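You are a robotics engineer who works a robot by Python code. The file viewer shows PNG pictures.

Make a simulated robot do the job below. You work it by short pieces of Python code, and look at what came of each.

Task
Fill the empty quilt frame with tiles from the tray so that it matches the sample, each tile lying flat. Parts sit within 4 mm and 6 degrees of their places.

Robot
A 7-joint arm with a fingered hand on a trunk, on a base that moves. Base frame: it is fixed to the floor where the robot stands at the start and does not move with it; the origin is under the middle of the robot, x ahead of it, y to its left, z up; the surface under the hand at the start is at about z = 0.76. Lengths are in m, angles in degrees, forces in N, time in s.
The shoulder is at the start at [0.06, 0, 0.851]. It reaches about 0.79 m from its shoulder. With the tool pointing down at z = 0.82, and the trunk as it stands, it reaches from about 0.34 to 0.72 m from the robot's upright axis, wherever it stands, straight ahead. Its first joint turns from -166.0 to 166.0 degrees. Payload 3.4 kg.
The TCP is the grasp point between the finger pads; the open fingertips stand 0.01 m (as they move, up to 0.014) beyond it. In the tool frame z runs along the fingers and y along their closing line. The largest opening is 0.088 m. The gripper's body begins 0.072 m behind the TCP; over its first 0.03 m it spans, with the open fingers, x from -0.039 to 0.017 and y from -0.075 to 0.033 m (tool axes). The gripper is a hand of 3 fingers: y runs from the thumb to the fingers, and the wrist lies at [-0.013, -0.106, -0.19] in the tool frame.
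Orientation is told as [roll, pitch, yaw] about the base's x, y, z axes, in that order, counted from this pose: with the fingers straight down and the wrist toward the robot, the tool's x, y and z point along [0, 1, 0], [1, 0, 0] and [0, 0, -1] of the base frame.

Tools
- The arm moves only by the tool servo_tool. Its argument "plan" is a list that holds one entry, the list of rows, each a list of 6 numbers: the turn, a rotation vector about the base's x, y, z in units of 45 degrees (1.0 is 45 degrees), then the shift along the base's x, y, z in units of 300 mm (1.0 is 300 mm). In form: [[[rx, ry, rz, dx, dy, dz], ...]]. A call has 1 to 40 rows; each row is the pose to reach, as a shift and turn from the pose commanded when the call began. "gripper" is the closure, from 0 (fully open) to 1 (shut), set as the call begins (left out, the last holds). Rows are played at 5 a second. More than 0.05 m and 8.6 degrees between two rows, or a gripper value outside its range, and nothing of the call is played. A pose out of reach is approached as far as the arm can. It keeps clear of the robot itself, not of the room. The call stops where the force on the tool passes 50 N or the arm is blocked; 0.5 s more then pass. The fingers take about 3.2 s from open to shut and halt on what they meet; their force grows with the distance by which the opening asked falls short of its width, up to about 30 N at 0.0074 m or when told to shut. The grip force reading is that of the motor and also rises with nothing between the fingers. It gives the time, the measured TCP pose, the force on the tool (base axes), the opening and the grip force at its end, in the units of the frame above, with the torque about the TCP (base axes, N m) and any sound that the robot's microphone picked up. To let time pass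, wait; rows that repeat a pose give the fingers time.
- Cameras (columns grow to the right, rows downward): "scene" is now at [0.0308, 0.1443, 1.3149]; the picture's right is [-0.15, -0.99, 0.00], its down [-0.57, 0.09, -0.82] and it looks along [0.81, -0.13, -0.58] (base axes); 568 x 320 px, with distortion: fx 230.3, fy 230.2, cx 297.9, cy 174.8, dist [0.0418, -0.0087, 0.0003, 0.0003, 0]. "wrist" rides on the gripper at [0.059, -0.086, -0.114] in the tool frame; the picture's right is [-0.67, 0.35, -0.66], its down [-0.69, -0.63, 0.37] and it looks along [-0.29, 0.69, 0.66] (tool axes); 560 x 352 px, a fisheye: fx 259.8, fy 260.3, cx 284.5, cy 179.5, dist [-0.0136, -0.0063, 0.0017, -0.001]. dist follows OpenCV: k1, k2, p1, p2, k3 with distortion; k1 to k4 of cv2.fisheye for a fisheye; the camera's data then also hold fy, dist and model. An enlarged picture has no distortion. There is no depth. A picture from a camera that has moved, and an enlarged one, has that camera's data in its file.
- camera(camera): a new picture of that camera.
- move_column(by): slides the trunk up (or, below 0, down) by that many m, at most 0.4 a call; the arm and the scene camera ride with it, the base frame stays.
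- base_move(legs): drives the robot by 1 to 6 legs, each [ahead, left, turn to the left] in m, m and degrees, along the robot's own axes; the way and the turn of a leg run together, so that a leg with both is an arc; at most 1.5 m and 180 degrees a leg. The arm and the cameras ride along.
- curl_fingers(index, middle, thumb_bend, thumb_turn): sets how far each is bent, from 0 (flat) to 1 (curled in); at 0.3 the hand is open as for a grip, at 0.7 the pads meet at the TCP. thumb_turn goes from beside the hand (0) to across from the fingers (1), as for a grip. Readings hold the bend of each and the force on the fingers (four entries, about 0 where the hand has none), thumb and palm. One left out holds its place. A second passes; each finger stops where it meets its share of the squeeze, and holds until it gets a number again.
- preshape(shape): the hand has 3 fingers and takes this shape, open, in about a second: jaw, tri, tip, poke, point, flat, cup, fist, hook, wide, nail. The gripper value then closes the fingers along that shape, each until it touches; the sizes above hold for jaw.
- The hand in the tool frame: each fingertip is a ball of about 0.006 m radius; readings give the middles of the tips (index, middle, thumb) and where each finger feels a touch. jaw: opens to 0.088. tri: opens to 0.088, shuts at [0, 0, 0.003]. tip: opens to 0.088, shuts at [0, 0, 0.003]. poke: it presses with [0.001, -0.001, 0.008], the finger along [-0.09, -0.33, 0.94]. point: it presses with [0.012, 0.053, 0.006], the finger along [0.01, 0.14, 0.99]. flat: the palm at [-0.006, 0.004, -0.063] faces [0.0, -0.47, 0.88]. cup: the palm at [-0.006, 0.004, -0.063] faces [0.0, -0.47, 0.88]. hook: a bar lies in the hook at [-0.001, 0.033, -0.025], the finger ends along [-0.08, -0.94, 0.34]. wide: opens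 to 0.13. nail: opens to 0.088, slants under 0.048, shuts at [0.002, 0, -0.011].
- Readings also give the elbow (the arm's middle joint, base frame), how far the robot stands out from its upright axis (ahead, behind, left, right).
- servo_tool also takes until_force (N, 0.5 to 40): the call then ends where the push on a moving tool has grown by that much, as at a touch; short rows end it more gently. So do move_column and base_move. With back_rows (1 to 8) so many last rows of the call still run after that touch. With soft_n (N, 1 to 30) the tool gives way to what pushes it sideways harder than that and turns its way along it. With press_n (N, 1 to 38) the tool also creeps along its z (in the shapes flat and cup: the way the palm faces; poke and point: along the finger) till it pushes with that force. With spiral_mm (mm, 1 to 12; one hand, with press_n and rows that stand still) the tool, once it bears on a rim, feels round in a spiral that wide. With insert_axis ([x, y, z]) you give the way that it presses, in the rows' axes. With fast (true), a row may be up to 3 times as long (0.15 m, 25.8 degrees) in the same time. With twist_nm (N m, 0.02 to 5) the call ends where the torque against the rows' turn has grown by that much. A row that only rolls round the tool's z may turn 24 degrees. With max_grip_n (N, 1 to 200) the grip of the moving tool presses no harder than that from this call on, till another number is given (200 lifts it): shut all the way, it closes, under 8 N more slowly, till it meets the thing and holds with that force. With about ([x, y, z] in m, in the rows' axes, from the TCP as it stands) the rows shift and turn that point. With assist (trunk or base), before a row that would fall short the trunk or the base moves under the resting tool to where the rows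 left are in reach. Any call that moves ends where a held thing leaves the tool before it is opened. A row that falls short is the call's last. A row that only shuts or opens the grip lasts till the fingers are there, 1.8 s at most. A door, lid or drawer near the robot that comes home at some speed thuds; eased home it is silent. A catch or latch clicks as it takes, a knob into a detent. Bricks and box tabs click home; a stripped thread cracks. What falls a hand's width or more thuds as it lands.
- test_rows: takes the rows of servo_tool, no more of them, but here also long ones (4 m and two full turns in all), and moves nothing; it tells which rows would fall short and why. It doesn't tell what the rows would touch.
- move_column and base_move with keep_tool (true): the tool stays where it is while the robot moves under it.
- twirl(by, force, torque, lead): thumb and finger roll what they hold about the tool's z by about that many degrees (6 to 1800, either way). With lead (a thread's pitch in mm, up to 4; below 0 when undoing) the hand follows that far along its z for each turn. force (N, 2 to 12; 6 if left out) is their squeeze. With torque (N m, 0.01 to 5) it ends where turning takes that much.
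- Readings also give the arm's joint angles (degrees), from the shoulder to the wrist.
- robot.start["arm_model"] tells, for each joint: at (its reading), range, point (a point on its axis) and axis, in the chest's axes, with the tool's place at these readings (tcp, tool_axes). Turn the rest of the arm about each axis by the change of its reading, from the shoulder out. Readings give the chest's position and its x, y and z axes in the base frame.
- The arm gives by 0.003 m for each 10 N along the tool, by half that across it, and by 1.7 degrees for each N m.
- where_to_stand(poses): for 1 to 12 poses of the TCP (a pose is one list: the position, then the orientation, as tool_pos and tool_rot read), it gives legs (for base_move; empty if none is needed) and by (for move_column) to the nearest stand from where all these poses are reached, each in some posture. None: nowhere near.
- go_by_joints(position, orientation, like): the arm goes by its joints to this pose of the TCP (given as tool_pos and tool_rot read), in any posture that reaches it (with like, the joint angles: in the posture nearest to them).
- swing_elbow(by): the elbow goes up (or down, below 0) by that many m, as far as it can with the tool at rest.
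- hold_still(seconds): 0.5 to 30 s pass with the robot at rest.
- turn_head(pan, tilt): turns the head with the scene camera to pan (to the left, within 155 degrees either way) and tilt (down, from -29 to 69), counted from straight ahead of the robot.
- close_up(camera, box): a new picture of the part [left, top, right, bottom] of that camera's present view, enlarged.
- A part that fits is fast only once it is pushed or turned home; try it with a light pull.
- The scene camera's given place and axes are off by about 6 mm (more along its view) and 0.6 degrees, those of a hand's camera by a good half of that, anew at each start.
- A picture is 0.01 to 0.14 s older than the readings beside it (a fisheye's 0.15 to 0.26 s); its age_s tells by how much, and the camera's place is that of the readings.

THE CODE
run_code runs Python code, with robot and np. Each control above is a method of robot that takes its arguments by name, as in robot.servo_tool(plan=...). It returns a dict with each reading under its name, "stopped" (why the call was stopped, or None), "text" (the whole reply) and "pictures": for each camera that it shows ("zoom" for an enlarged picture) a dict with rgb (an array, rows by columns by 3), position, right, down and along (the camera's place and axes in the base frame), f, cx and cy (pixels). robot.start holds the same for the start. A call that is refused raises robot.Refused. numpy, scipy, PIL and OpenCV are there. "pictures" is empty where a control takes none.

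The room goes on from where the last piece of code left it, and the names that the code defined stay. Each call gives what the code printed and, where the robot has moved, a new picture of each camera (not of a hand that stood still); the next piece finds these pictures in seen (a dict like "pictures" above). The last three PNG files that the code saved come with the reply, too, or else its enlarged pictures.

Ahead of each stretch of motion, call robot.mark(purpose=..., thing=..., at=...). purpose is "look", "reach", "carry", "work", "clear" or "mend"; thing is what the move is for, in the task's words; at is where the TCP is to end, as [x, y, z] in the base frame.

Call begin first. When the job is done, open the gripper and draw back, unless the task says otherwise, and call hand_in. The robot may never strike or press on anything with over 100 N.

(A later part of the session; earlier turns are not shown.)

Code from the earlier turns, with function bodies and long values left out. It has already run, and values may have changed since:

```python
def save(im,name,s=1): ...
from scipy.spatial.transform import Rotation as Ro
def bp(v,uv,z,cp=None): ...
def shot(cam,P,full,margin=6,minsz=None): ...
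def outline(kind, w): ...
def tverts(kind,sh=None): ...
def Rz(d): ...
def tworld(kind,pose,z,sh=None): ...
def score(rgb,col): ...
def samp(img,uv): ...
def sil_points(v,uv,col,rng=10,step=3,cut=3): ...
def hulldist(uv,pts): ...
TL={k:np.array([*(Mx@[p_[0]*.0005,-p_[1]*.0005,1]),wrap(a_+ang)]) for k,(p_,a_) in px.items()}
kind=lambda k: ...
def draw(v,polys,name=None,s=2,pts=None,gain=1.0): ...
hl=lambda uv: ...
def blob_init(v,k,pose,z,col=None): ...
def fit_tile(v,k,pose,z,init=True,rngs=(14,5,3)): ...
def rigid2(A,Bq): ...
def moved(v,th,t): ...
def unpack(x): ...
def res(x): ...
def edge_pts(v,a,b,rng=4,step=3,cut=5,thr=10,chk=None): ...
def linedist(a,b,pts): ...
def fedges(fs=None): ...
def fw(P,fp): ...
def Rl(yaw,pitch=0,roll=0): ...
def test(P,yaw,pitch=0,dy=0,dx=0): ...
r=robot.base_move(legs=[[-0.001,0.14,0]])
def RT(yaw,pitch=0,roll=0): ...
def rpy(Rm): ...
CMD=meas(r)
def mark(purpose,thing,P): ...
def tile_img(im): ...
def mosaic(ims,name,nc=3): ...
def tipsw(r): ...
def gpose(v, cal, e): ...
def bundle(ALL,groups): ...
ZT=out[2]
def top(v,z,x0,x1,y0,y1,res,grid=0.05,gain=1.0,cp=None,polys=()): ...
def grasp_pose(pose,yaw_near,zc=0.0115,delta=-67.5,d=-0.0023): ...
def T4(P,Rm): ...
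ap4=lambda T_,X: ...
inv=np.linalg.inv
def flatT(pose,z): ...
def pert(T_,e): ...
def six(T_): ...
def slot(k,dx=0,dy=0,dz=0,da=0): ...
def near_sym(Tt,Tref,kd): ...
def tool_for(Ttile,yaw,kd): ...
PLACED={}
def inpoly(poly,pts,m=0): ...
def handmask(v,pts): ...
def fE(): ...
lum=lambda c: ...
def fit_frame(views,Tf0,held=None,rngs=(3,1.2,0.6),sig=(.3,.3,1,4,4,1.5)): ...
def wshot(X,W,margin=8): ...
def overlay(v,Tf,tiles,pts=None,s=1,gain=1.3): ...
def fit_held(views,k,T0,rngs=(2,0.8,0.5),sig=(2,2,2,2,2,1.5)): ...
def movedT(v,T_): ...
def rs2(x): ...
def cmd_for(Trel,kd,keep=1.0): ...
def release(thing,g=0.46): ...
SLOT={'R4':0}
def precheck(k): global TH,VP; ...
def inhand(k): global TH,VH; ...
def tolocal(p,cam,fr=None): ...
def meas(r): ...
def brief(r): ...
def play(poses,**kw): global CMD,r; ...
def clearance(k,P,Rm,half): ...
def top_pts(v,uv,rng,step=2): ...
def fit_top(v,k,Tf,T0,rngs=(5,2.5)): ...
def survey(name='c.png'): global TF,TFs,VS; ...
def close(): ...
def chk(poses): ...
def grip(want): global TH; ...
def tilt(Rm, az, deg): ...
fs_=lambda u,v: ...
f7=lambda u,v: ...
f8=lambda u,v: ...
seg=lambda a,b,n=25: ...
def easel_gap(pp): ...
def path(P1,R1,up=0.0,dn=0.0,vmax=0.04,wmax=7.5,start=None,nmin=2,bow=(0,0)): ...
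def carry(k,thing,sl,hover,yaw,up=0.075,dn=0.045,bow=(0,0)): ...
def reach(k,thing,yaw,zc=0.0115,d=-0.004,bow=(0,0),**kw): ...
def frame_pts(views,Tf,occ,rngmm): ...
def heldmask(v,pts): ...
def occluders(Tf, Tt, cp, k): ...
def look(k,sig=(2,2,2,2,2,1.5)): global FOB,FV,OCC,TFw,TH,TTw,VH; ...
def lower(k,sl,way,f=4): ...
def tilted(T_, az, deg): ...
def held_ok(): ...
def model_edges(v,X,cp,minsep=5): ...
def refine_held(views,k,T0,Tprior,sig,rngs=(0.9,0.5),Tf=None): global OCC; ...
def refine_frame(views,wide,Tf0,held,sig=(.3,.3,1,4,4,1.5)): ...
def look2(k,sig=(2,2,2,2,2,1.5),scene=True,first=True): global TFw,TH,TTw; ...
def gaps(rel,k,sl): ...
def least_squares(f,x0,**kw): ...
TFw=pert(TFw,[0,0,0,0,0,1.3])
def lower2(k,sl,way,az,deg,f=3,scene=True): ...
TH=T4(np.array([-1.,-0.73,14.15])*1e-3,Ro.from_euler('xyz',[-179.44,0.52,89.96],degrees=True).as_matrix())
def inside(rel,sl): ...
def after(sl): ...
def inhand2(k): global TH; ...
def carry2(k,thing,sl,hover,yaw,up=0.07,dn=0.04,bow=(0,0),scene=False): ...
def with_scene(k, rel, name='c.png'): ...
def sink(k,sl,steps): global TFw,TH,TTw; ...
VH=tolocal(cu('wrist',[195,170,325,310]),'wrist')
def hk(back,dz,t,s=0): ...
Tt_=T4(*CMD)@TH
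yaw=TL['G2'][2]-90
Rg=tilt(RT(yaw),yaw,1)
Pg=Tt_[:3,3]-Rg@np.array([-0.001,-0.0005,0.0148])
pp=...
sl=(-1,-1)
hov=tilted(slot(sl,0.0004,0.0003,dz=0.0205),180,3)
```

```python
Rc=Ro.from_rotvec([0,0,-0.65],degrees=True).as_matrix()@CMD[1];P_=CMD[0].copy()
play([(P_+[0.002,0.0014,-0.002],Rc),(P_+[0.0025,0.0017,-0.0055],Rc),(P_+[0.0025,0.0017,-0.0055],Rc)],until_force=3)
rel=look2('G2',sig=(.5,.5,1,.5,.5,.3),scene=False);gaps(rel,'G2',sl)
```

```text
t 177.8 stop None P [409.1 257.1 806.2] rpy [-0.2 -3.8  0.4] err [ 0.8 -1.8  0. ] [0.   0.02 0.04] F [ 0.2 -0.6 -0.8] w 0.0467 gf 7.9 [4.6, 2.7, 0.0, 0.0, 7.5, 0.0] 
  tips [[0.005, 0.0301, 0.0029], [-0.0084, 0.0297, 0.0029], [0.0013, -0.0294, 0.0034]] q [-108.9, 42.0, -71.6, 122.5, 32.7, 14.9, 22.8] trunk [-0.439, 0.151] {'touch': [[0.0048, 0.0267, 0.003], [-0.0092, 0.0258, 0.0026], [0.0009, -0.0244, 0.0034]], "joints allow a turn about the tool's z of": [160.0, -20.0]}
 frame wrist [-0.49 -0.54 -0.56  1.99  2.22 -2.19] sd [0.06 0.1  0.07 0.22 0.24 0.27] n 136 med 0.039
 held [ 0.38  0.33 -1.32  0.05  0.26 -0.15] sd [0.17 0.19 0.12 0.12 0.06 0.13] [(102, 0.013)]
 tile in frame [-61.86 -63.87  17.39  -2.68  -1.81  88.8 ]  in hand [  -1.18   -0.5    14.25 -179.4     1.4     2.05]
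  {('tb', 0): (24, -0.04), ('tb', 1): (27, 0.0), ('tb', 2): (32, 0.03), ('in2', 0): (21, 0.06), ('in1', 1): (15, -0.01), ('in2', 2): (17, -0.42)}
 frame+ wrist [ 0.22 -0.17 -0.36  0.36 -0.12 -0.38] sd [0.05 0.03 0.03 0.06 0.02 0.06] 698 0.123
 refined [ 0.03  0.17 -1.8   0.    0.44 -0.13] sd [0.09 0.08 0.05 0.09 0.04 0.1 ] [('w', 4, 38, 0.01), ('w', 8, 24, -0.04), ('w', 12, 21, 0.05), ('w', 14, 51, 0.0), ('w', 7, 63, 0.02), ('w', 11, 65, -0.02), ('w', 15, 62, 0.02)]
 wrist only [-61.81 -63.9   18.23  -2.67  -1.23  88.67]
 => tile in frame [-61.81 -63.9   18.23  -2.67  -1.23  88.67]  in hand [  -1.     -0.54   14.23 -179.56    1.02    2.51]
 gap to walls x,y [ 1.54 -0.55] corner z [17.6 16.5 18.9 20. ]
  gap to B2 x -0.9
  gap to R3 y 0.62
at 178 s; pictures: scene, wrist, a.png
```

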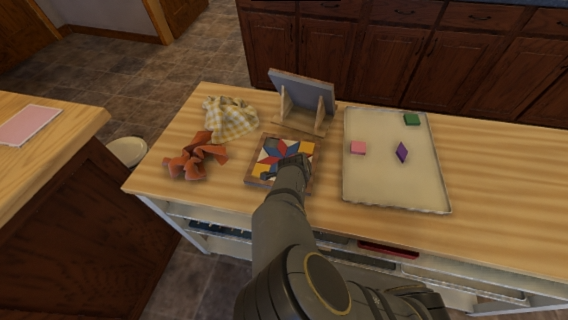

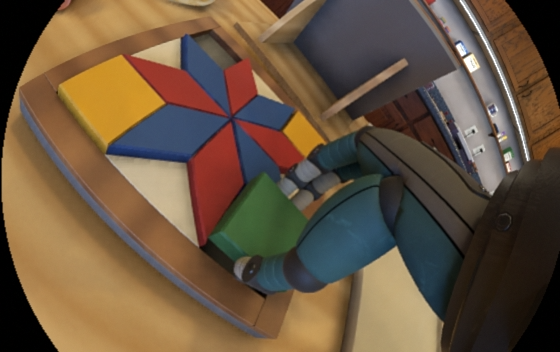

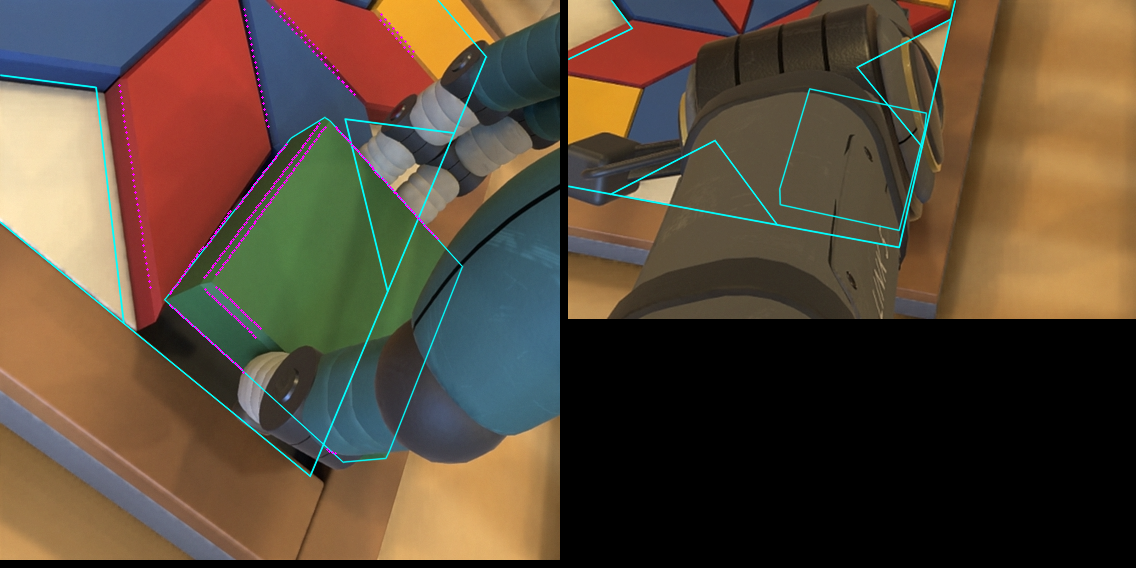

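```python
Rc=Ro.from_rotvec([0,0,1.2],degrees=True).as_matrix()@CMD[1];P_=CMD[0].copy()
play([(P_+[-0.0011,0.0008,-0.001],Rc),(P_+[-0.0012,0.0008,-0.0035],Rc),(P_+[-0.0012,0.0008,-0.0035],Rc)],until_force=3)
rel=look2('G2',sig=(.5,.5,1,.5,.5,.3),scene=False);gaps(rel,'G2',sl)
```

```text
t 178.7 stop None P [407.9 258.7 802.9] rpy [-0.2 -3.9  1.5] err [ 0.8 -1.   0.2] [ 0.   -0.08 -0.06] F [0.6 0.8 0.2] w 0.0467 gf 8.1 [4.5, 3.1, 0.1, 0.1, 7.7, 0.0] 
  tips [[0.005, 0.0301, 0.0029], [-0.0084, 0.0297, 0.0029], [-0.0004, -0.0289, 0.0026]] q [-108.0, 41.3, -70.3, 122.8, 32.7, 13.5, 22.0] trunk [-0.439, 0.151] {'touch': [[0.0053, 0.0263, 0.0036], [-0.0082, 0.0257, 0.0027], [-0.0003, -0.0243, 0.0029]], "joints allow a turn about the tool's z of": [160.0, -20.0]}
 frame wrist [-0.39 -0.36 -0.22  1.12  2.14 -1.89] sd [0.07 0.12 0.09 0.28 0.3  0.32] n 127 med 0.03
 held [ 0.62  0.72  3.1  -0.04 -1.32  0.15] sd [0.18 0.28 0.14 0.2  0.08 0.21] [(109, 0.03)]
 tile in frame [-62.71 -63.7   13.68  -2.33  -2.01  92.26]  in hand [  -2.32   -0.61   14.08 -178.85    1.85   -0.53]
  {('tb', 0): (24, -0.04), ('tb', 1): (27, 0.01), ('tb', 2): (32, 0.01), ('in2', 0): (20, 0.06), ('in1', 1): (15, -0.03), ('in2', 2): (9, -0.58)}
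 frame+ wrist [ 0.58  0.18  0.25 -0.51 -0.91  0.41] sd [0.03 0.02 0.02 0.06 0.02 0.05] 820 0.069
 refined [-0.74  0.    1.44 -0.03 -2.32  0.04] sd [0.17 0.09 0.08 0.1  0.07 0.11] [('w', 4, 33, 0.01), ('w', 8, 19, -0.04), ('w', 12, 16, 0.05), ('w', 14, 49, 0.01), ('w', 11, 65, 0.01)]
 wrist only [-62.51 -63.37  13.62  -3.21  -0.04  90.38]
 => tile in frame [-62.51 -63.37  13.62  -3.21  -0.04  90.38]  in hand [  -3.32   -0.64   14.19 -179.56    0.38    1.02]
 gap to walls x,y [1.26 0.44] corner z [12.2 12.2 15.  15.1]
  gap to B2 x 0.24
  gap to R3 y 0.5
at 179 s; pictures: scene, wrist, a.png
```

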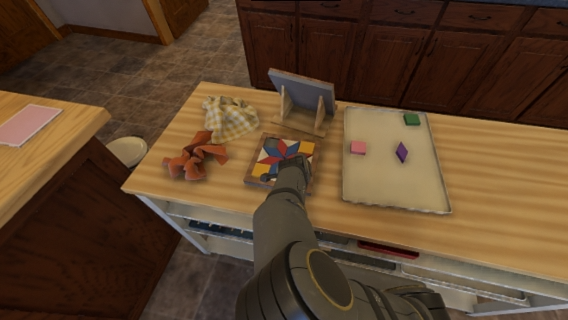

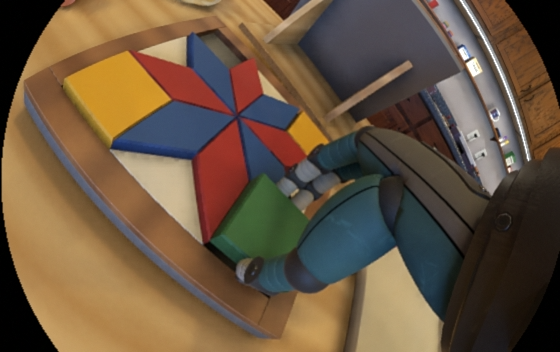

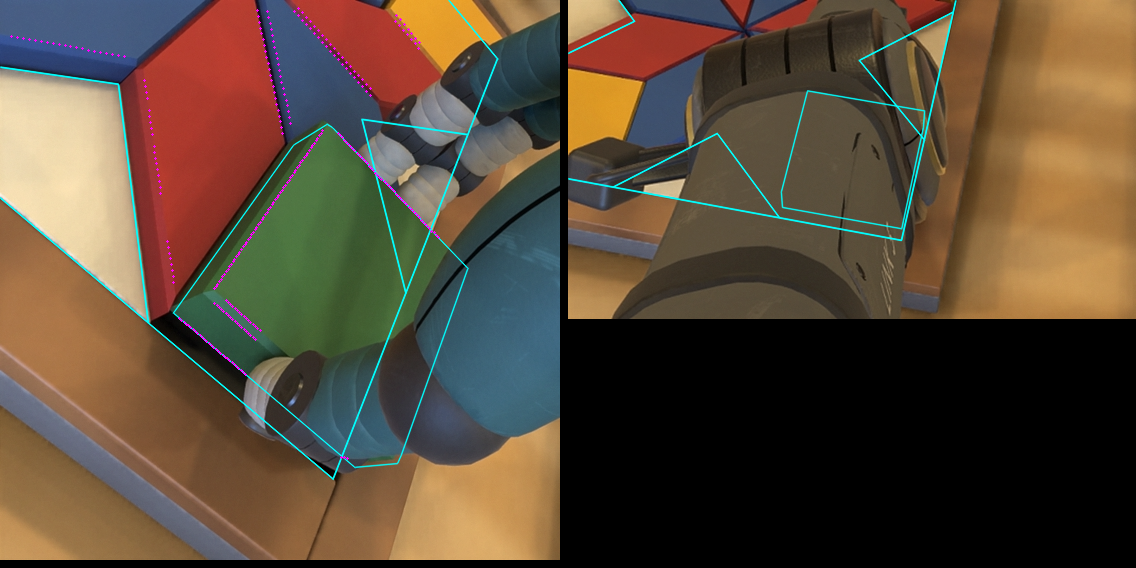

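```python
TH=T4(np.array([-1.44,-0.54,14.09])*1e-3,Ro.from_euler('xyz',[-179.74,1.12,0.6],degrees=True).as_matrix());Tp=T4(*CMD)@TH
TTw,oh=refine_held([VH],'G2',Tp,Tp,(1,1,2,1,1,.3),Tf=TFw);TH=inv(T4(*CMD))@TTw;rel=inv(TFw)@TTw;print(six(rel),six(TH));gaps(rel,'G2',sl)
save(overlay(VH,TFw,[ap4(TTw,tverts('S'))],np.vstack([o[4] for o in oh]),s=2),'a.png')
```

```text
 refined [-0.81  0.19 -0.5  -0.07 -0.46 -0.07] sd [0.16 0.09 0.06 0.1  0.07 0.11] [('w', 4, 34, 0.01), ('w', 8, 22, -0.05), ('w', 12, 18, 0.05), ('w', 14, 51, -0.0), ('w', 11, 65, -0.02), ('w', 15, 63, 0.02)]
[-62.54 -61.95  13.64  -3.18   0.04  90.35] [  -1.9    -0.63   14.16 -179.54    0.29    1.05]
 gap to walls x,y [1.25 1.88] corner z [12.2 12.2 15.1 15. ]
  gap to B2 x 0.28
  gap to R3 y -0.91
at 179 s; pictures: a.png
```

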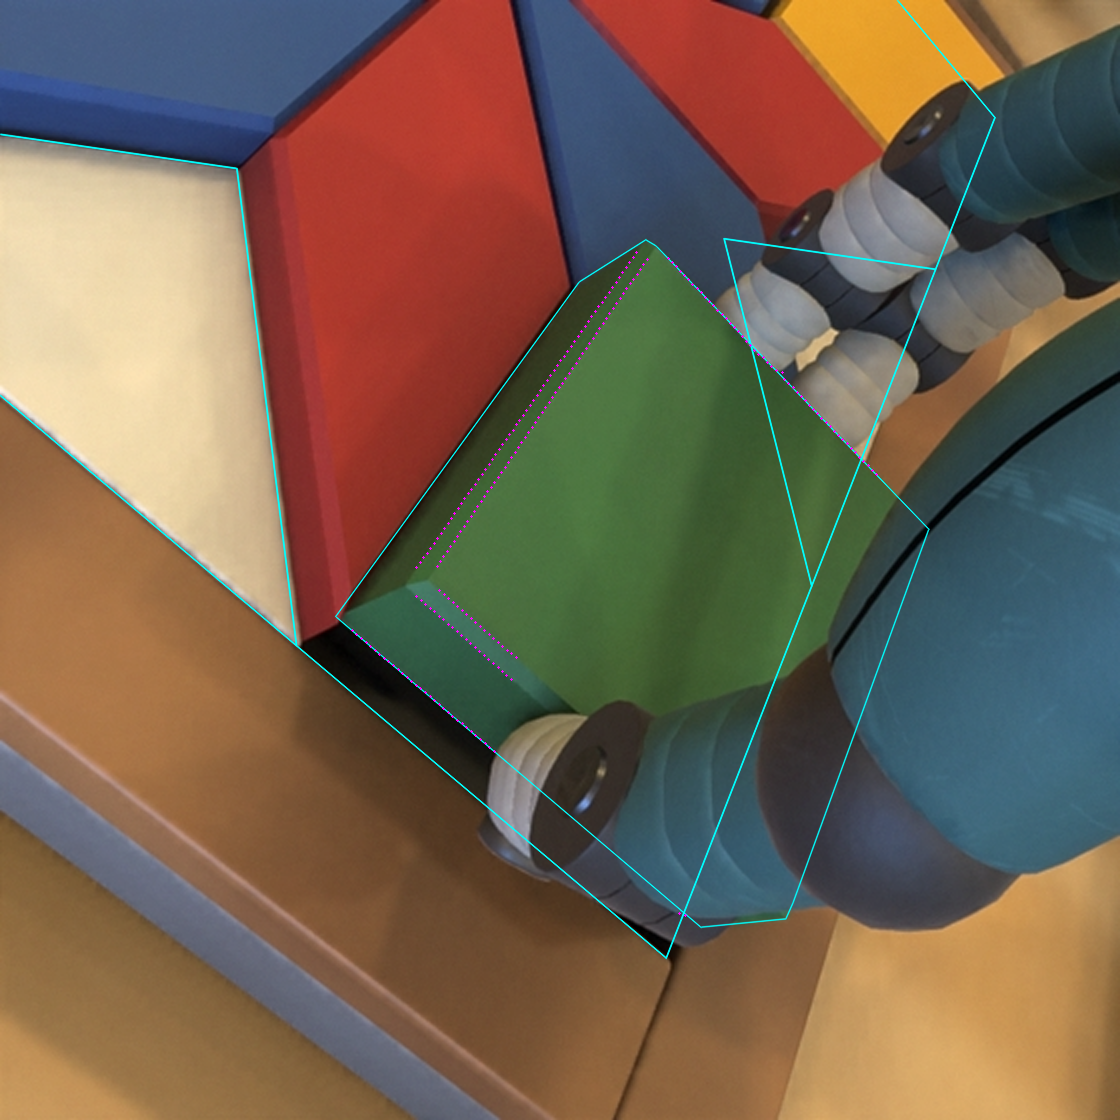

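```python
rel=sink('G2',sl,[(-0.1,-0.2,-2.3),(-0.1,-0.3,-4.0)]);gaps(rel,'G2',sl)
print(ap4(inv(TFw),tipsw(r)).round(4))
```

```text
t 179.4 stop None P [408.3 258.  799.1] rpy [-0.3 -4.   1.5] err [ 1.2 -1.4  0.4] [-0.1  -0.18 -0.06] F [-1.  -0.3  2.8] w 0.0467 gf 7.6 [4.8, 5.0, 0.0, 0.0, 7.8, 0.1] 
  tips [[0.005, 0.0301, 0.0029], [-0.0084, 0.0297, 0.0029], [0.0003, -0.0304, 0.0028]] q [-107.3, 41.5, -69.2, 122.9, 33.0, 12.7, 21.9] trunk [-0.439, 0.151] {'touch': [[0.0049, 0.0266, 0.0039], [-0.0072, 0.0268, 0.0044], [0.0003, -0.0255, 0.0027]], "joints allow a turn about the tool's z of": [160.0, -20.0]}
 frame wrist [-0.37 -0.24 -0.21  0.33  1.82 -2.1 ] sd [0.06 0.12 0.09 0.27 0.29 0.31] n 125 med 0.034
 held [ 0.01 -0.01  0.04 -0.03 -0.04 -0.02] sd [0.2  0.19 0.2  0.11 0.07 0.12] [(82, 0.011)]
 tile in frame [-62.13 -63.25   9.68  -3.14  -0.53  90.63]  in hand [  -1.94   -0.67   14.17 -179.55    0.3     1.  ]
  {('tb', 0): (23, -0.03), ('tb', 1): (27, 0.0), ('tb', 2): (33, 0.01), ('in2', 0): (21, 0.06), ('in1', 1): (15, 0.03), ('in2', 2): (6, -0.38)}
 refined [ 0.02  0.02  0.01 -0.07  0.04  0.01] sd [0.16 0.09 0.06 0.1  0.06 0.11] [('w', 4, 35, 0.0), ('w', 8, 22, -0.04), ('w', 12, 18, 0.05), ('w', 14, 51, -0.0), ('w', 11, 65, -0.02), ('w', 15, 63, 0.02)]
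 wrist [-62.17 -63.17   9.71  -3.11  -0.55  90.59]
 gap to walls x,y [1.51 0.55] corner z [ 8.6  8.1 10.9 11.3]
  gap to B2 x -0.2
  gap to R3 y 0.23
[[-0.0323 -0.0555  0.0229]
 [-0.0324 -0.0689  0.0228]
 [-0.0926 -0.0619  0.0192]]
at 179 s; pictures: scene, wrist, a.png
```

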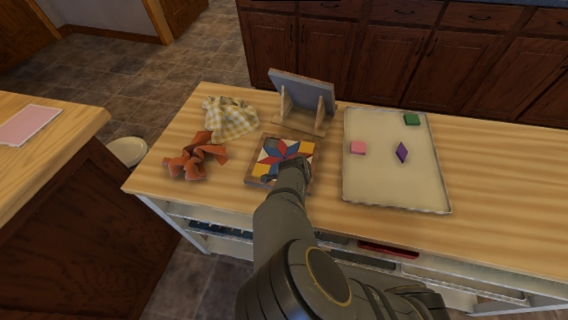

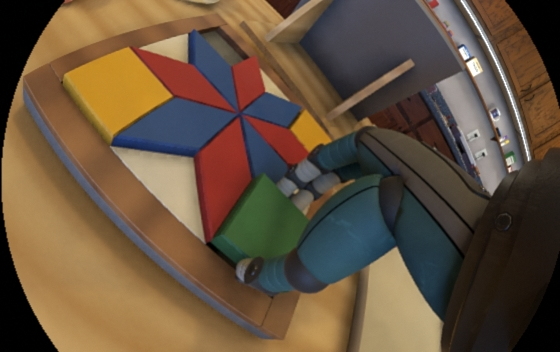

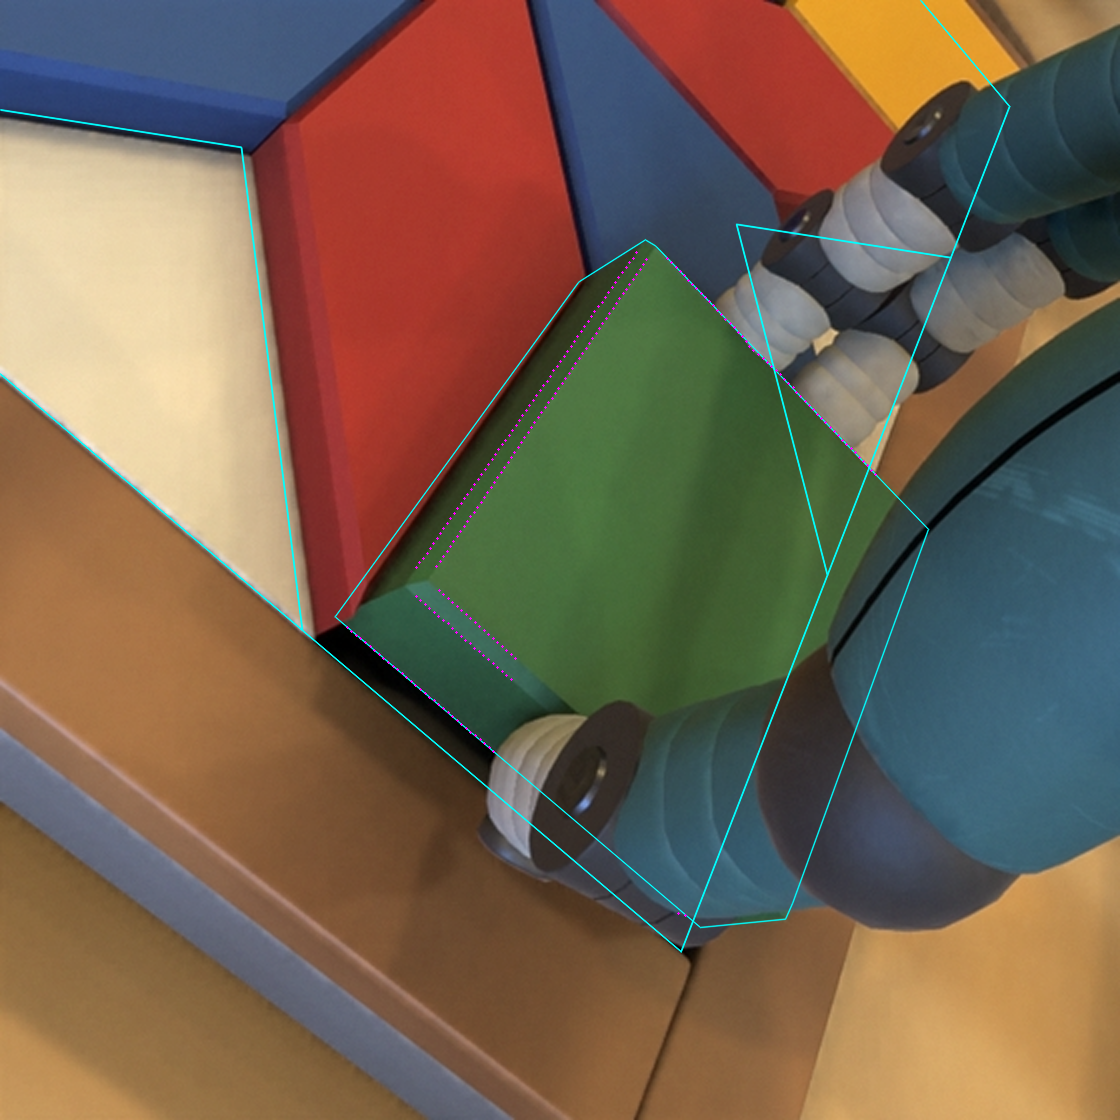

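```python
release("green square tile",0.33);after(sl)
```

```text
t 181.0 stop None P [408.3 257.7 798.8] rpy [-0.3 -4.   1.5] err [ 1.2 -1.7  0.1] [-0.1  -0.18 -0.06] F [-0.7  0.1  2. ] w 0.0622 gf 0.0 [0.0, 1.8, 0.0, 0.0, 0.1, 0.0] 
  tips [[0.0052, 0.0361, 0.0034], [-0.0091, 0.0384, 0.0033], [0.0008, -0.0377, 0.0029]] q [-107.2, 41.6, -69.2, 122.9, 33.0, 12.7, 21.9] trunk [-0.439, 0.151] {'mean force': [0.47, -0.41, 1.94], 'touch': [None, [-0.0072, 0.0385, 0.0091], None], "joints allow a turn about the tool's z of": [160.0, -20.0]}
at 181 s; pictures: scene, wrist, c.png
```

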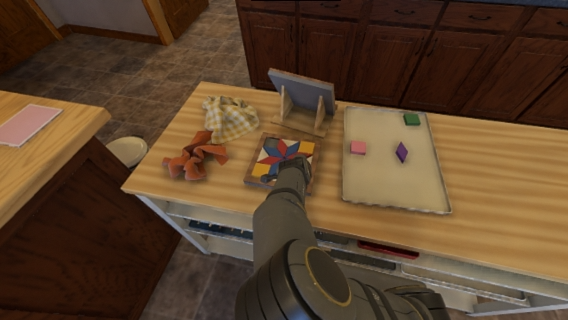

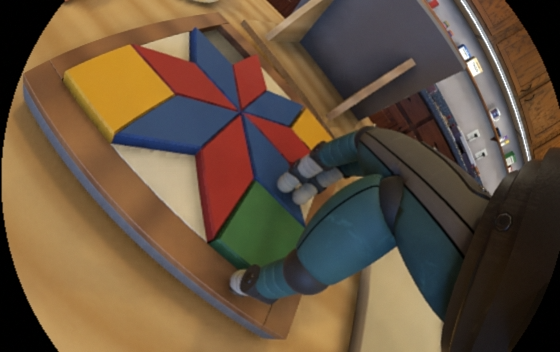

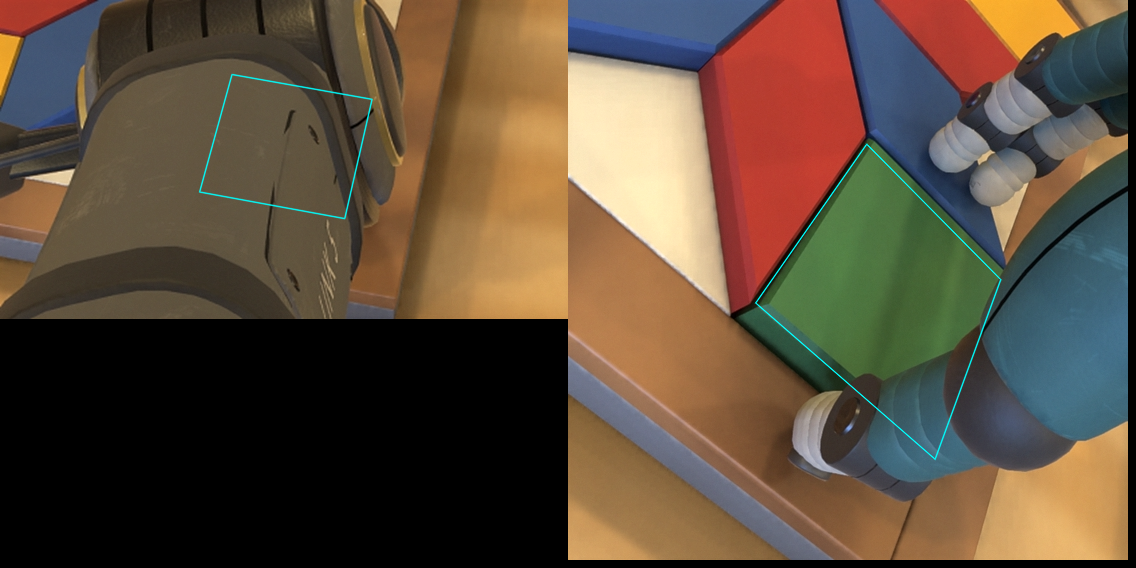

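```python
PLACED['G2']=slot((-1,-1));SLOT['G2']=(-1,-1)
g1=TL['G1']+[-0.0012,0.002,0];Rp=tilt(RT(0),-5,5);fm=np.array([-0.0016,0.0383,0.0035])
Pp=np.r_[g1[:2],ZT+0.0161+0.006]-Rp@fm;print(Pp)
st=(CMD[0]+[0,0,0.006],CMD[1]);pp=[st]+path(Pp+[0,0,0.005],Rp,up=0.05,dn=0.025,bow=(-0.02,-0.02),start=st);pp.append(pp[-1]);g=easel_gap(pp);print(g,len(pp))
for p_,R_ in pp: print(p_.round(3),end='')
if g>0.025 and chk(pp+[(Pp-[0,0,0.002],Rp)]):
    mark("reach","green square tile",Pp);play(pp,gripper=0.27)
    print(tipsw(r).round(4));survey();precheck('G1')
```

```text
[ 0.7346 -0.1103  0.7872]
0.115 18
[0.407 0.259 0.805][0.408 0.257 0.817][0.419 0.237 0.827][0.439 0.205 0.832][0.459 0.173 0.833][0.481 0.142 0.833][0.503 0.112 0.832][0.527 0.083 0.831][0.551 0.054 0.829][0.577 0.026 0.826][ 0.603 -0.001  0.824][ 0.631 -0.027  0.82 ][ 0.659 -0.051  0.817][ 0.688 -0.075  0.812][ 0.713 -0.095  0.806][ 0.73  -0.107  0.8  ][ 0.735 -0.11   0.792][ 0.735 -0.11   0.792]every row is in reach
t 185.3 stop None P [ 737.  -112.7  792.9] rpy [-0.4 -4.9 -0.1] err [ 2.4 -2.4  0.7] [ 0.04  0.08 -0.12] F [ 0.5  0.1 -0.2] w 0.0651 gf 0.0 [0.0, 0.0, 0.1, 0.0, 0.0, 0.0] 
  tips [[0.0048, 0.0382, 0.0032], [-0.0091, 0.0384, 0.0033], [0.0005, -0.0385, 0.0031]] q [8.3, 73.5, -15.2, 29.8, 31.7, 38.0, -25.6] trunk [-0.439, 0.151] {"joints allow a turn about the tool's z of": [40.0, 0.0]}
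[[ 0.7729 -0.1055  0.7923]
 [ 0.7731 -0.1194  0.7923]
 [ 0.6965 -0.1099  0.7858]]
 frame shift [ 0.01  0.02 -0.03] 0.12
  R4 0 off [-0.61  0.36] -0.03 [20, 21, 21, 20] 0.09
  B3 7 off [-1.7   1.35] -0.34 [24, 21, 25, 20] 0.06
  R1 6 off [0.07 0.29] -0.81 [26, 25, 26, 25] 0.12
  B2 5 off [0.88 0.87] 0.38 [24, 26, 23, 27] 0.06
  R3 4 off [-0.76  0.19] 0.06 [23, 23, 22, 24] 0.2
  B1 3 off [ 0.15 -0.55] -0.2 [27, 22, 26, 23] 0.03
  R2 2 off [-0.84 -0.46] -0.68 [26, 26, 26, 26] 0.1
  B4 1 off [-0.84 -1.19] -0.46 [21, 26, 21, 25] 0.07
  Y2 (1, -1) off [-0.95  0.15] -1.0 [20, 26, 20, 25] 0.2
  Y1 (-1, 1) off [-0.18 -1.31] -0.1 [24, 28, 24, 27] 0.26
  G2 (-1, -1) off [ 0.91 -0.07] 0.92 [24, 29, 24, 28] 0.16
 seen [-2.53  1.35  0.04 -0.35] med 0.08 155 in hand [  -2.04   34.59   30.73 -175.19    1.38  -10.96]
at 185 s; pictures: scene, wrist, c.png, b.png
```

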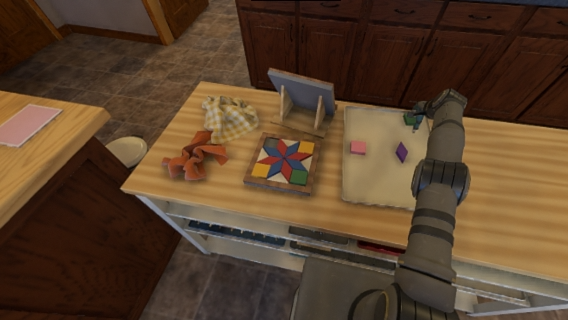

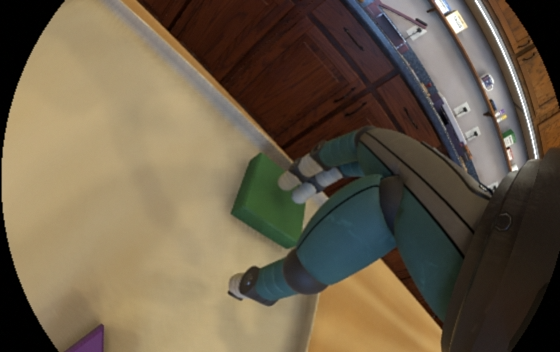

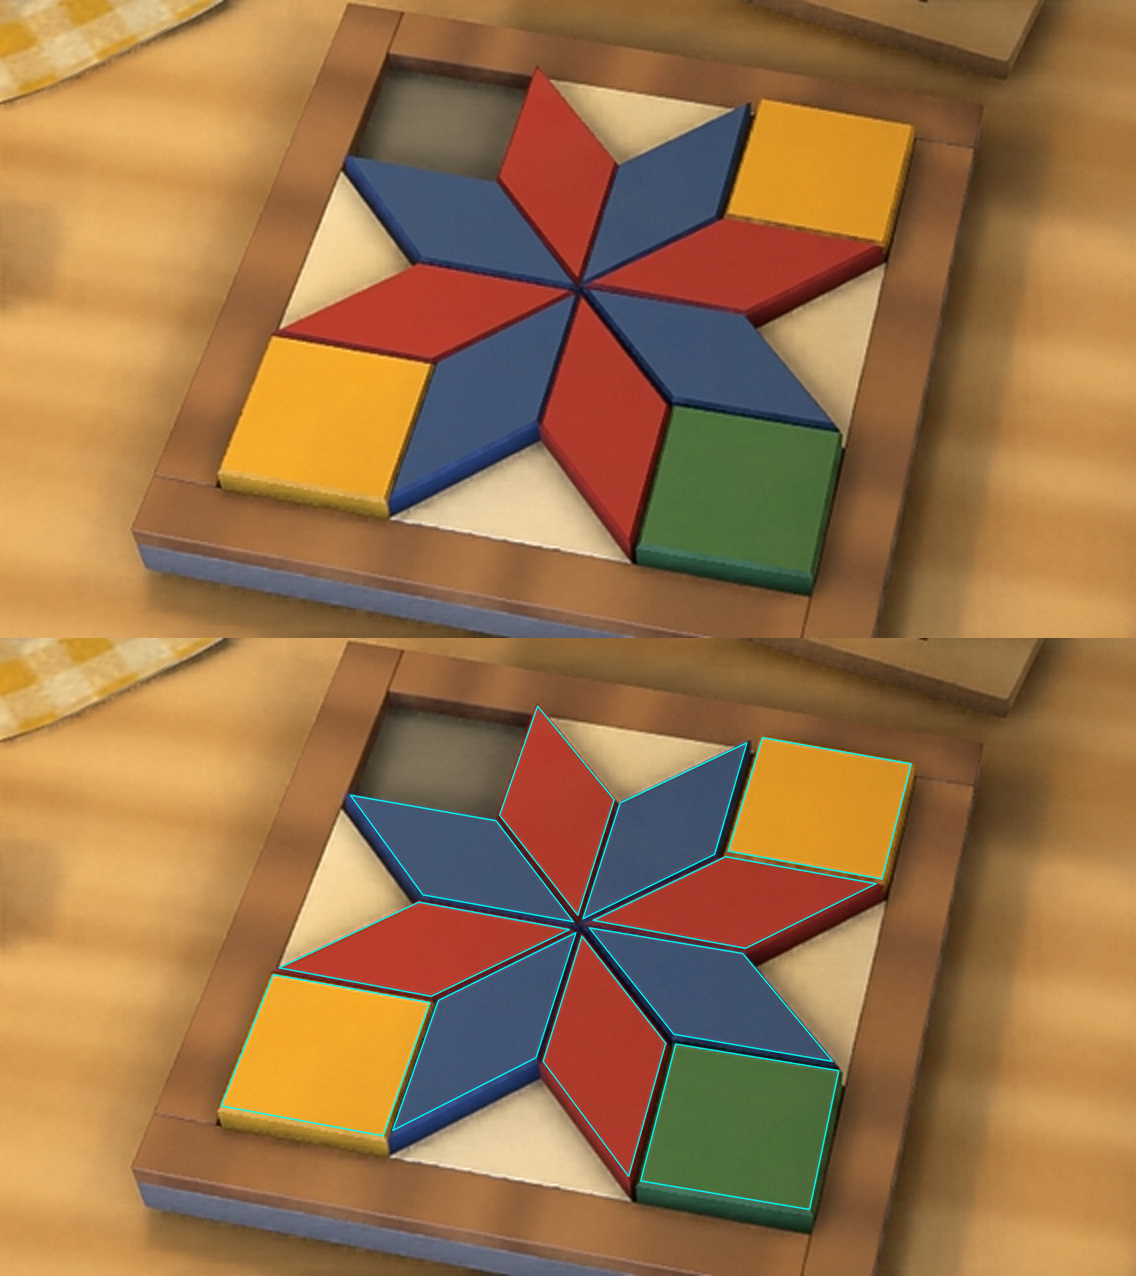

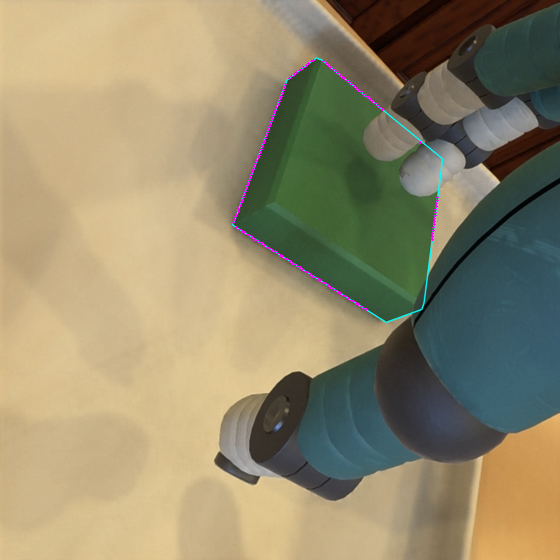

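```python
Tt_=T4(*CMD)@TH;Pf=CMD[0]+CMD[1]@fm+[0,0,-0.0055];Rs=CMD[1].copy()
def dr(s):
    R_=Ro.from_rotvec([0,0,-8*s],degrees=True).as_matrix()@Rs
    return (Pf+np.array([-0.057,0.002,0])*s-R_@fm,R_)
pp=[(CMD[0]+[0,0,-0.004],CMD[1]),dr(0)]+[dr(s) for s in (0.01,0.06,0.18,0.34,0.5,0.66,0.82,0.94,1)]
if chk(pp):
    mark("work","green square tile",pp[-1][0]);play(pp,press_n=3);print(r['text'])
    TL['G1']=np.r_[Tt_[:2,3]+[-0.055,0.002],95.];precheck('G1');print(six(T4(*CMD)@TH))
```

```text
every row is in reach
t 188.0 stop None P [ 680.3 -103.3  785.3] rpy [-0.2 -5.6 -7.7] err [ 2.1 -0.3 -1.4] [ 0.24 -0.62  0.28] F [ 0.7 -0.6  5.9] w 0.0647 gf 0.2 [0.1, 5.8, 0.0, 0.0, 0.0, 0.1] 
  tips [[0.0048, 0.0382, 0.0032], [-0.0084, 0.0365, 0.0021], [0.0005, -0.0385, 0.0031]] q [3.2, 52.6, -13.0, 70.0, 33.9, 17.6, -28.2] trunk [-0.439, 0.151] {'touch': [None, [-0.008, 0.0383, 0.01], None], "joints allow a turn about the tool's z of": [70.0, -50.0]}
time: 188.0
tool_pos: [1.1197, 0.4391, 0.7853]
tool_rot: [-0.2, -5.6, 124.7]
ft_force: [0.0, 0.9, 5.9]
ft_torque: [0.19, 0.07, -0.03]
gripper_width: 0.0647
grasp_force: 0.2
shape: jaw
bend: [0.41, 0.42, 0.39, 0.99]
finger forces: [0.1, 5.8, 0.0, 0.0, 0.0, 0.1]
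fingertips: [[0.0048, 0.0382, 0.0032], [-0.0084, 0.0365, 0.0021], [0.0005, -0.0385, 0.0031]]
touch: [-, [-0.008, 0.0383, 0.01], -]
joint angles: [3.2, 52.6, -13.0, 70.0, 33.9, 17.6, -28.2]
elbow: [1.3254, 0.0898, 1.096]
joints allow a turn about the tool's z of: [70.0, -50.0]
trunk travel left (down, up): [-0.439, 0.151]
robot x, y, heading: [1.5062, -0.1279, 132.4]
stands out: [0.739, 0.274, 0.271, 0.281]
chest position: [1.503, -0.1356, 0.9646]
chest axes: [[-0.673, 0.7396, 0.0004], [-0.7396, -0.673, -0.0005], [-0.0001, -0.0006, 1.0]]
head pan, tilt: [12.0, 54.9]
 seen [-0.04 -0.44  3.37  0.09] med 0.21 151 in hand [  -2.42   37.2    25.01 -175.34    1.82  -16.29]
[ 716.64 -111.03  765.05    0.      0.     98.37]
at 188 s; pictures: scene, wrist, b.png
```

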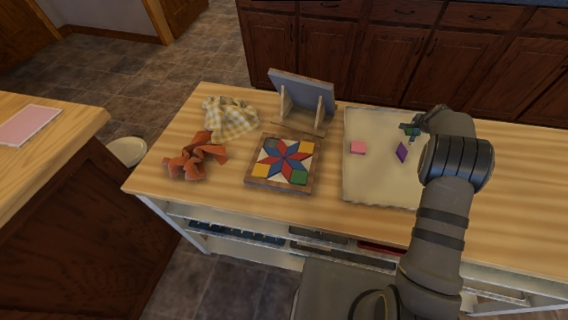

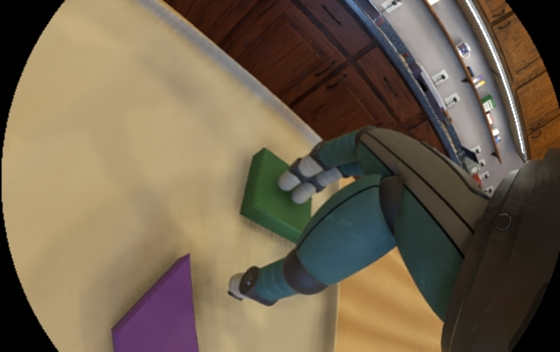

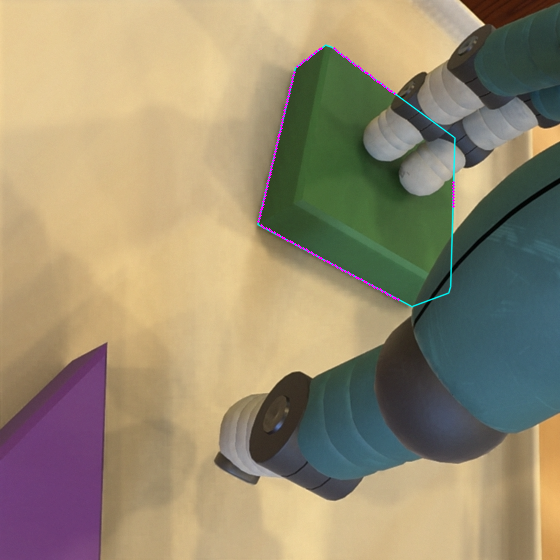

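```python
Tt_=T4(*CMD)@TH;TL['G1']=np.r_[Tt_[:2,3],six(Tt_)[5]];yaw=TL['G1'][2]-90
Rg=tilt(RT(yaw),yaw,0.7);Pg=Tt_[:3,3]-Rg@np.array([-0.001,-0.0005,0.0152])
def ip(s,w,z): P=CMD[0]+(Pg-CMD[0])*s;P[2]=z;return (P,Ro.from_rotvec(Ro.from_matrix(Rg@CMD[1].T).as_rotvec()*w).as_matrix()@CMD[1])
z0=CMD[0][2]
pp=[ip(0,0,z0+0.007),ip(0.2,0.2,z0+0.011),ip(0.55,0.5,z0+0.012),ip(0.85,0.8,z0+0.011),ip(1,0.95,z0+0.006),ip(1,1,Pg[2]+0.004),ip(1,1,Pg[2]+0.004)];print(Pg)
if chk(pp):
    mark("reach","green square tile",Pg);play(pp);precheck('G1');print(six(T4(*CMD)@TH))
```

```text
[ 0.7168 -0.11    0.7803]
every row is in reach
t 189.8 stop None P [ 719.6 -111.2  779.3] rpy [ 0.  -0.8  8.5] err [ 2.8 -1.2 -5. ] [ 0.   -0.1   0.13] F [-0.1  0.2  0.2] w 0.065 gf 0.0 [0.0, 0.0, 0.1, 0.1, 0.0, 0.0] 
  tips [[0.0048, 0.0382, 0.0032], [-0.0099, 0.0382, 0.0032], [0.0005, -0.0385, 0.0031]] q [11.8, 76.2, -9.6, 25.0, 30.2, 45.8, -34.5] trunk [-0.439, 0.151] {"joints allow a turn about the tool's z of": [50.0, 0.0]}
 seen [-1.67 -0.89  0.02  3.07] med 0.04 169 in hand [  -1.64   -2.29   16.19 -179.3     0.     -0.02]
[ 714.97 -111.92  768.04    0.      0.     98.39]
at 190 s; pictures: scene, wrist, b.png
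```

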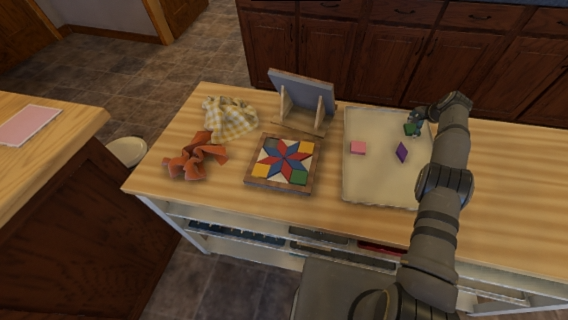

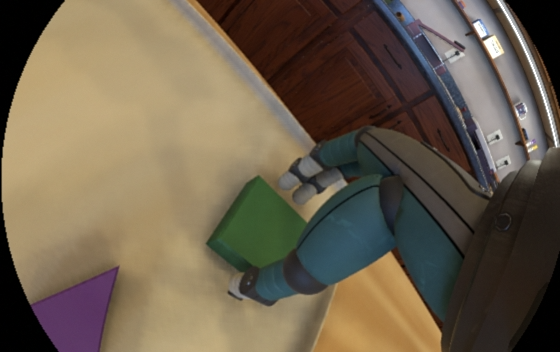

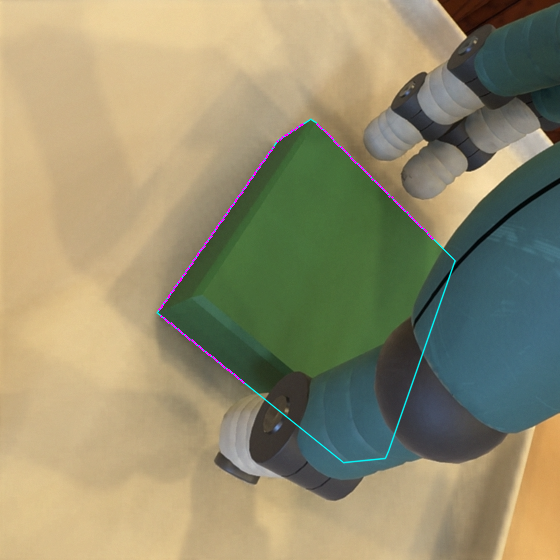

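```python
CMD=(CMD[0]+[0.0004,0,-0.0048],CMD[1])
grip([None,-1.0,15.5]);print(held_ok());inhand2('G1')
```

```text
t 191.5 stop None P [ 717.1 -110.9  779.2] rpy [ 0.  -0.9  8.2] err [ 1.1 -0.7  0.5] [ 0.   -0.2  -0.17] F [-0.5 -0.2  0.8] w 0.0459 gf 8.0 [4.7, 2.7, 0.0, 0.0, 7.4, 0.0] 
  tips [[0.0048, 0.0266, 0.0029], [-0.0088, 0.0275, 0.0025], [0.0005, -0.0329, 0.0013]] q [11.7, 74.6, -9.2, 28.2, 30.5, 44.3, -35.5] trunk [-0.439, 0.151] {'mean force': [-0.01, 0.04, -0.16], 'touch': [[0.0054, 0.023, 0.0028], [-0.0085, 0.0231, 0.003], [0.0001, -0.0284, 0.003]], "joints allow a turn about the tool's z of": [50.0, 0.0]}
True
 held [ 0.32 -0.41  0.96 -1.97 -0.11  1.07] sd [0.32 0.65 0.18 0.41 0.05 0.51] [(169, 0.009)]
 in hand [  -1.46   -2.95   14.4  -179.76    0.26   -0.98]
 refined [-0.34  0.49 -0.18 -0.35  0.03  0.43] sd [0.09 0.08 0.05 0.09 0.03 0.11] [('w', 4, 37, 0.01), ('w', 8, 23, -0.04), ('w', 12, 19, 0.05), ('w', 14, 52, -0.0), ('w', 7, 67, 0.01), ('w', 11, 59, -0.01), ('w', 15, 26, 0.01)]
 in hand+ [  -1.38   -3.28   13.97 -179.22    0.     -0.81]
at 191 s; pictures: scene, wrist, b.png
```

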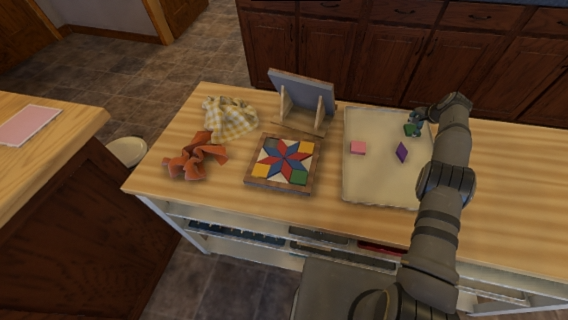

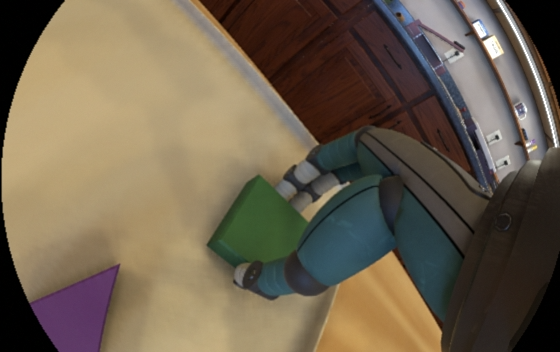

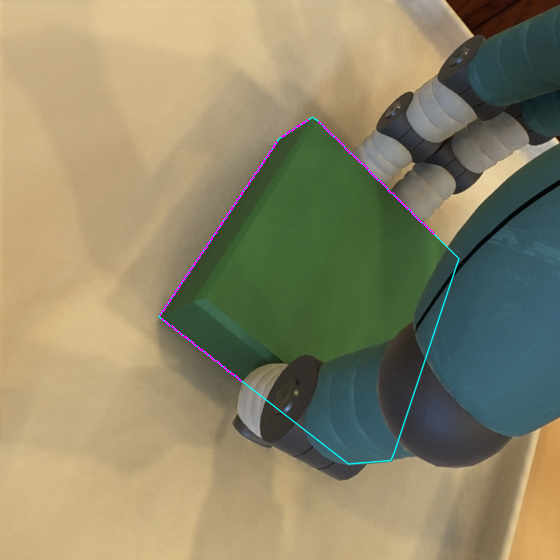

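```python
sl=(1,1);hov=tilted(slot(sl,-0.0004,-0.0003,dz=0.0195),0,3.5)
rel=carry2('G1',"green square tile",sl,hov,0,up=0.06,dn=0.035,bow=(-0.06,-0.03))
```

```text
easel gap 0.043
every row is in reach
t 196.3 stop None P [538.  381.4 812.5] rpy [ 0.1  2.7 -0.7] err [ 1.9 -1.9  2.4] [ 0.14 -0.02 -0.04] F [-0.2 -0.4  0. ] w 0.0451 gf 7.6 [4.9, 2.8, 0.1, 0.0, 7.9, 0.1] 
  tips [[0.0051, 0.0258, 0.0035], [-0.0088, 0.0275, 0.0025], [0.0005, -0.0329, 0.0013]] q [-64.8, 60.2, -42.0, 58.8, 14.8, 44.1, 41.0] trunk [-0.439, 0.151] {'touch': [[0.0055, 0.0235, 0.0033], [-0.0088, 0.023, 0.0032], [-0.0004, -0.0281, 0.0025]], "joints allow a turn about the tool's z of": [20.0, -90.0]}
 frame wrist [-0.    0.01  0.39 -0.01  1.21 -0.04] sd [0.3  0.3  0.07 4.   0.36 1.49] n 56 med 0.089
 held [-0.11  0.25  0.21 -0.51  0.23  0.09] sd [0.23 0.68 0.16 0.37 0.12 0.54] [(168, 0.013)]
 tile in frame [62.92 61.7  19.64  3.74  0.1  89.82]  in hand [  -1.15   -3.8    13.9  -178.97   -0.11   -1.01]
  {('tb', 1): (35, 0.08), ('in1', 1): (21, -0.04)}
 frame+ wrist [-0.06 -0.51 -0.11  0.95 -0.7  -2.76] sd [0.15 0.17 0.05 0.1  0.1  0.19] 241 0.059
 refined [-0.11  0.37  0.2  -0.59  0.28  0.21] sd [0.08 0.09 0.04 0.08 0.04 0.12] [('w', 4, 42, 0.01), ('w', 8, 24, -0.04), ('w', 12, 20, 0.04), ('w', 14, 52, 0.0), ('w', 7, 67, -0.0), ('w', 11, 68, -0.03), ('w', 15, 65, 0.02)]
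 wrist only [61.97 62.56 22.03  4.38  0.04 89.93]
 => tile in frame [61.97 62.56 22.03  4.38  0.04 89.93]  in hand [  -1.1    -3.89   13.78 -178.85   -0.11   -1.  ]
 gap to walls x,y [1.94 1.38] corner z [24.  24.  20.1 20.1]
  gap to R4 y -0.11
  gap to B4 x 0.34
at 196 s; pictures: scene, wrist, a.png
```

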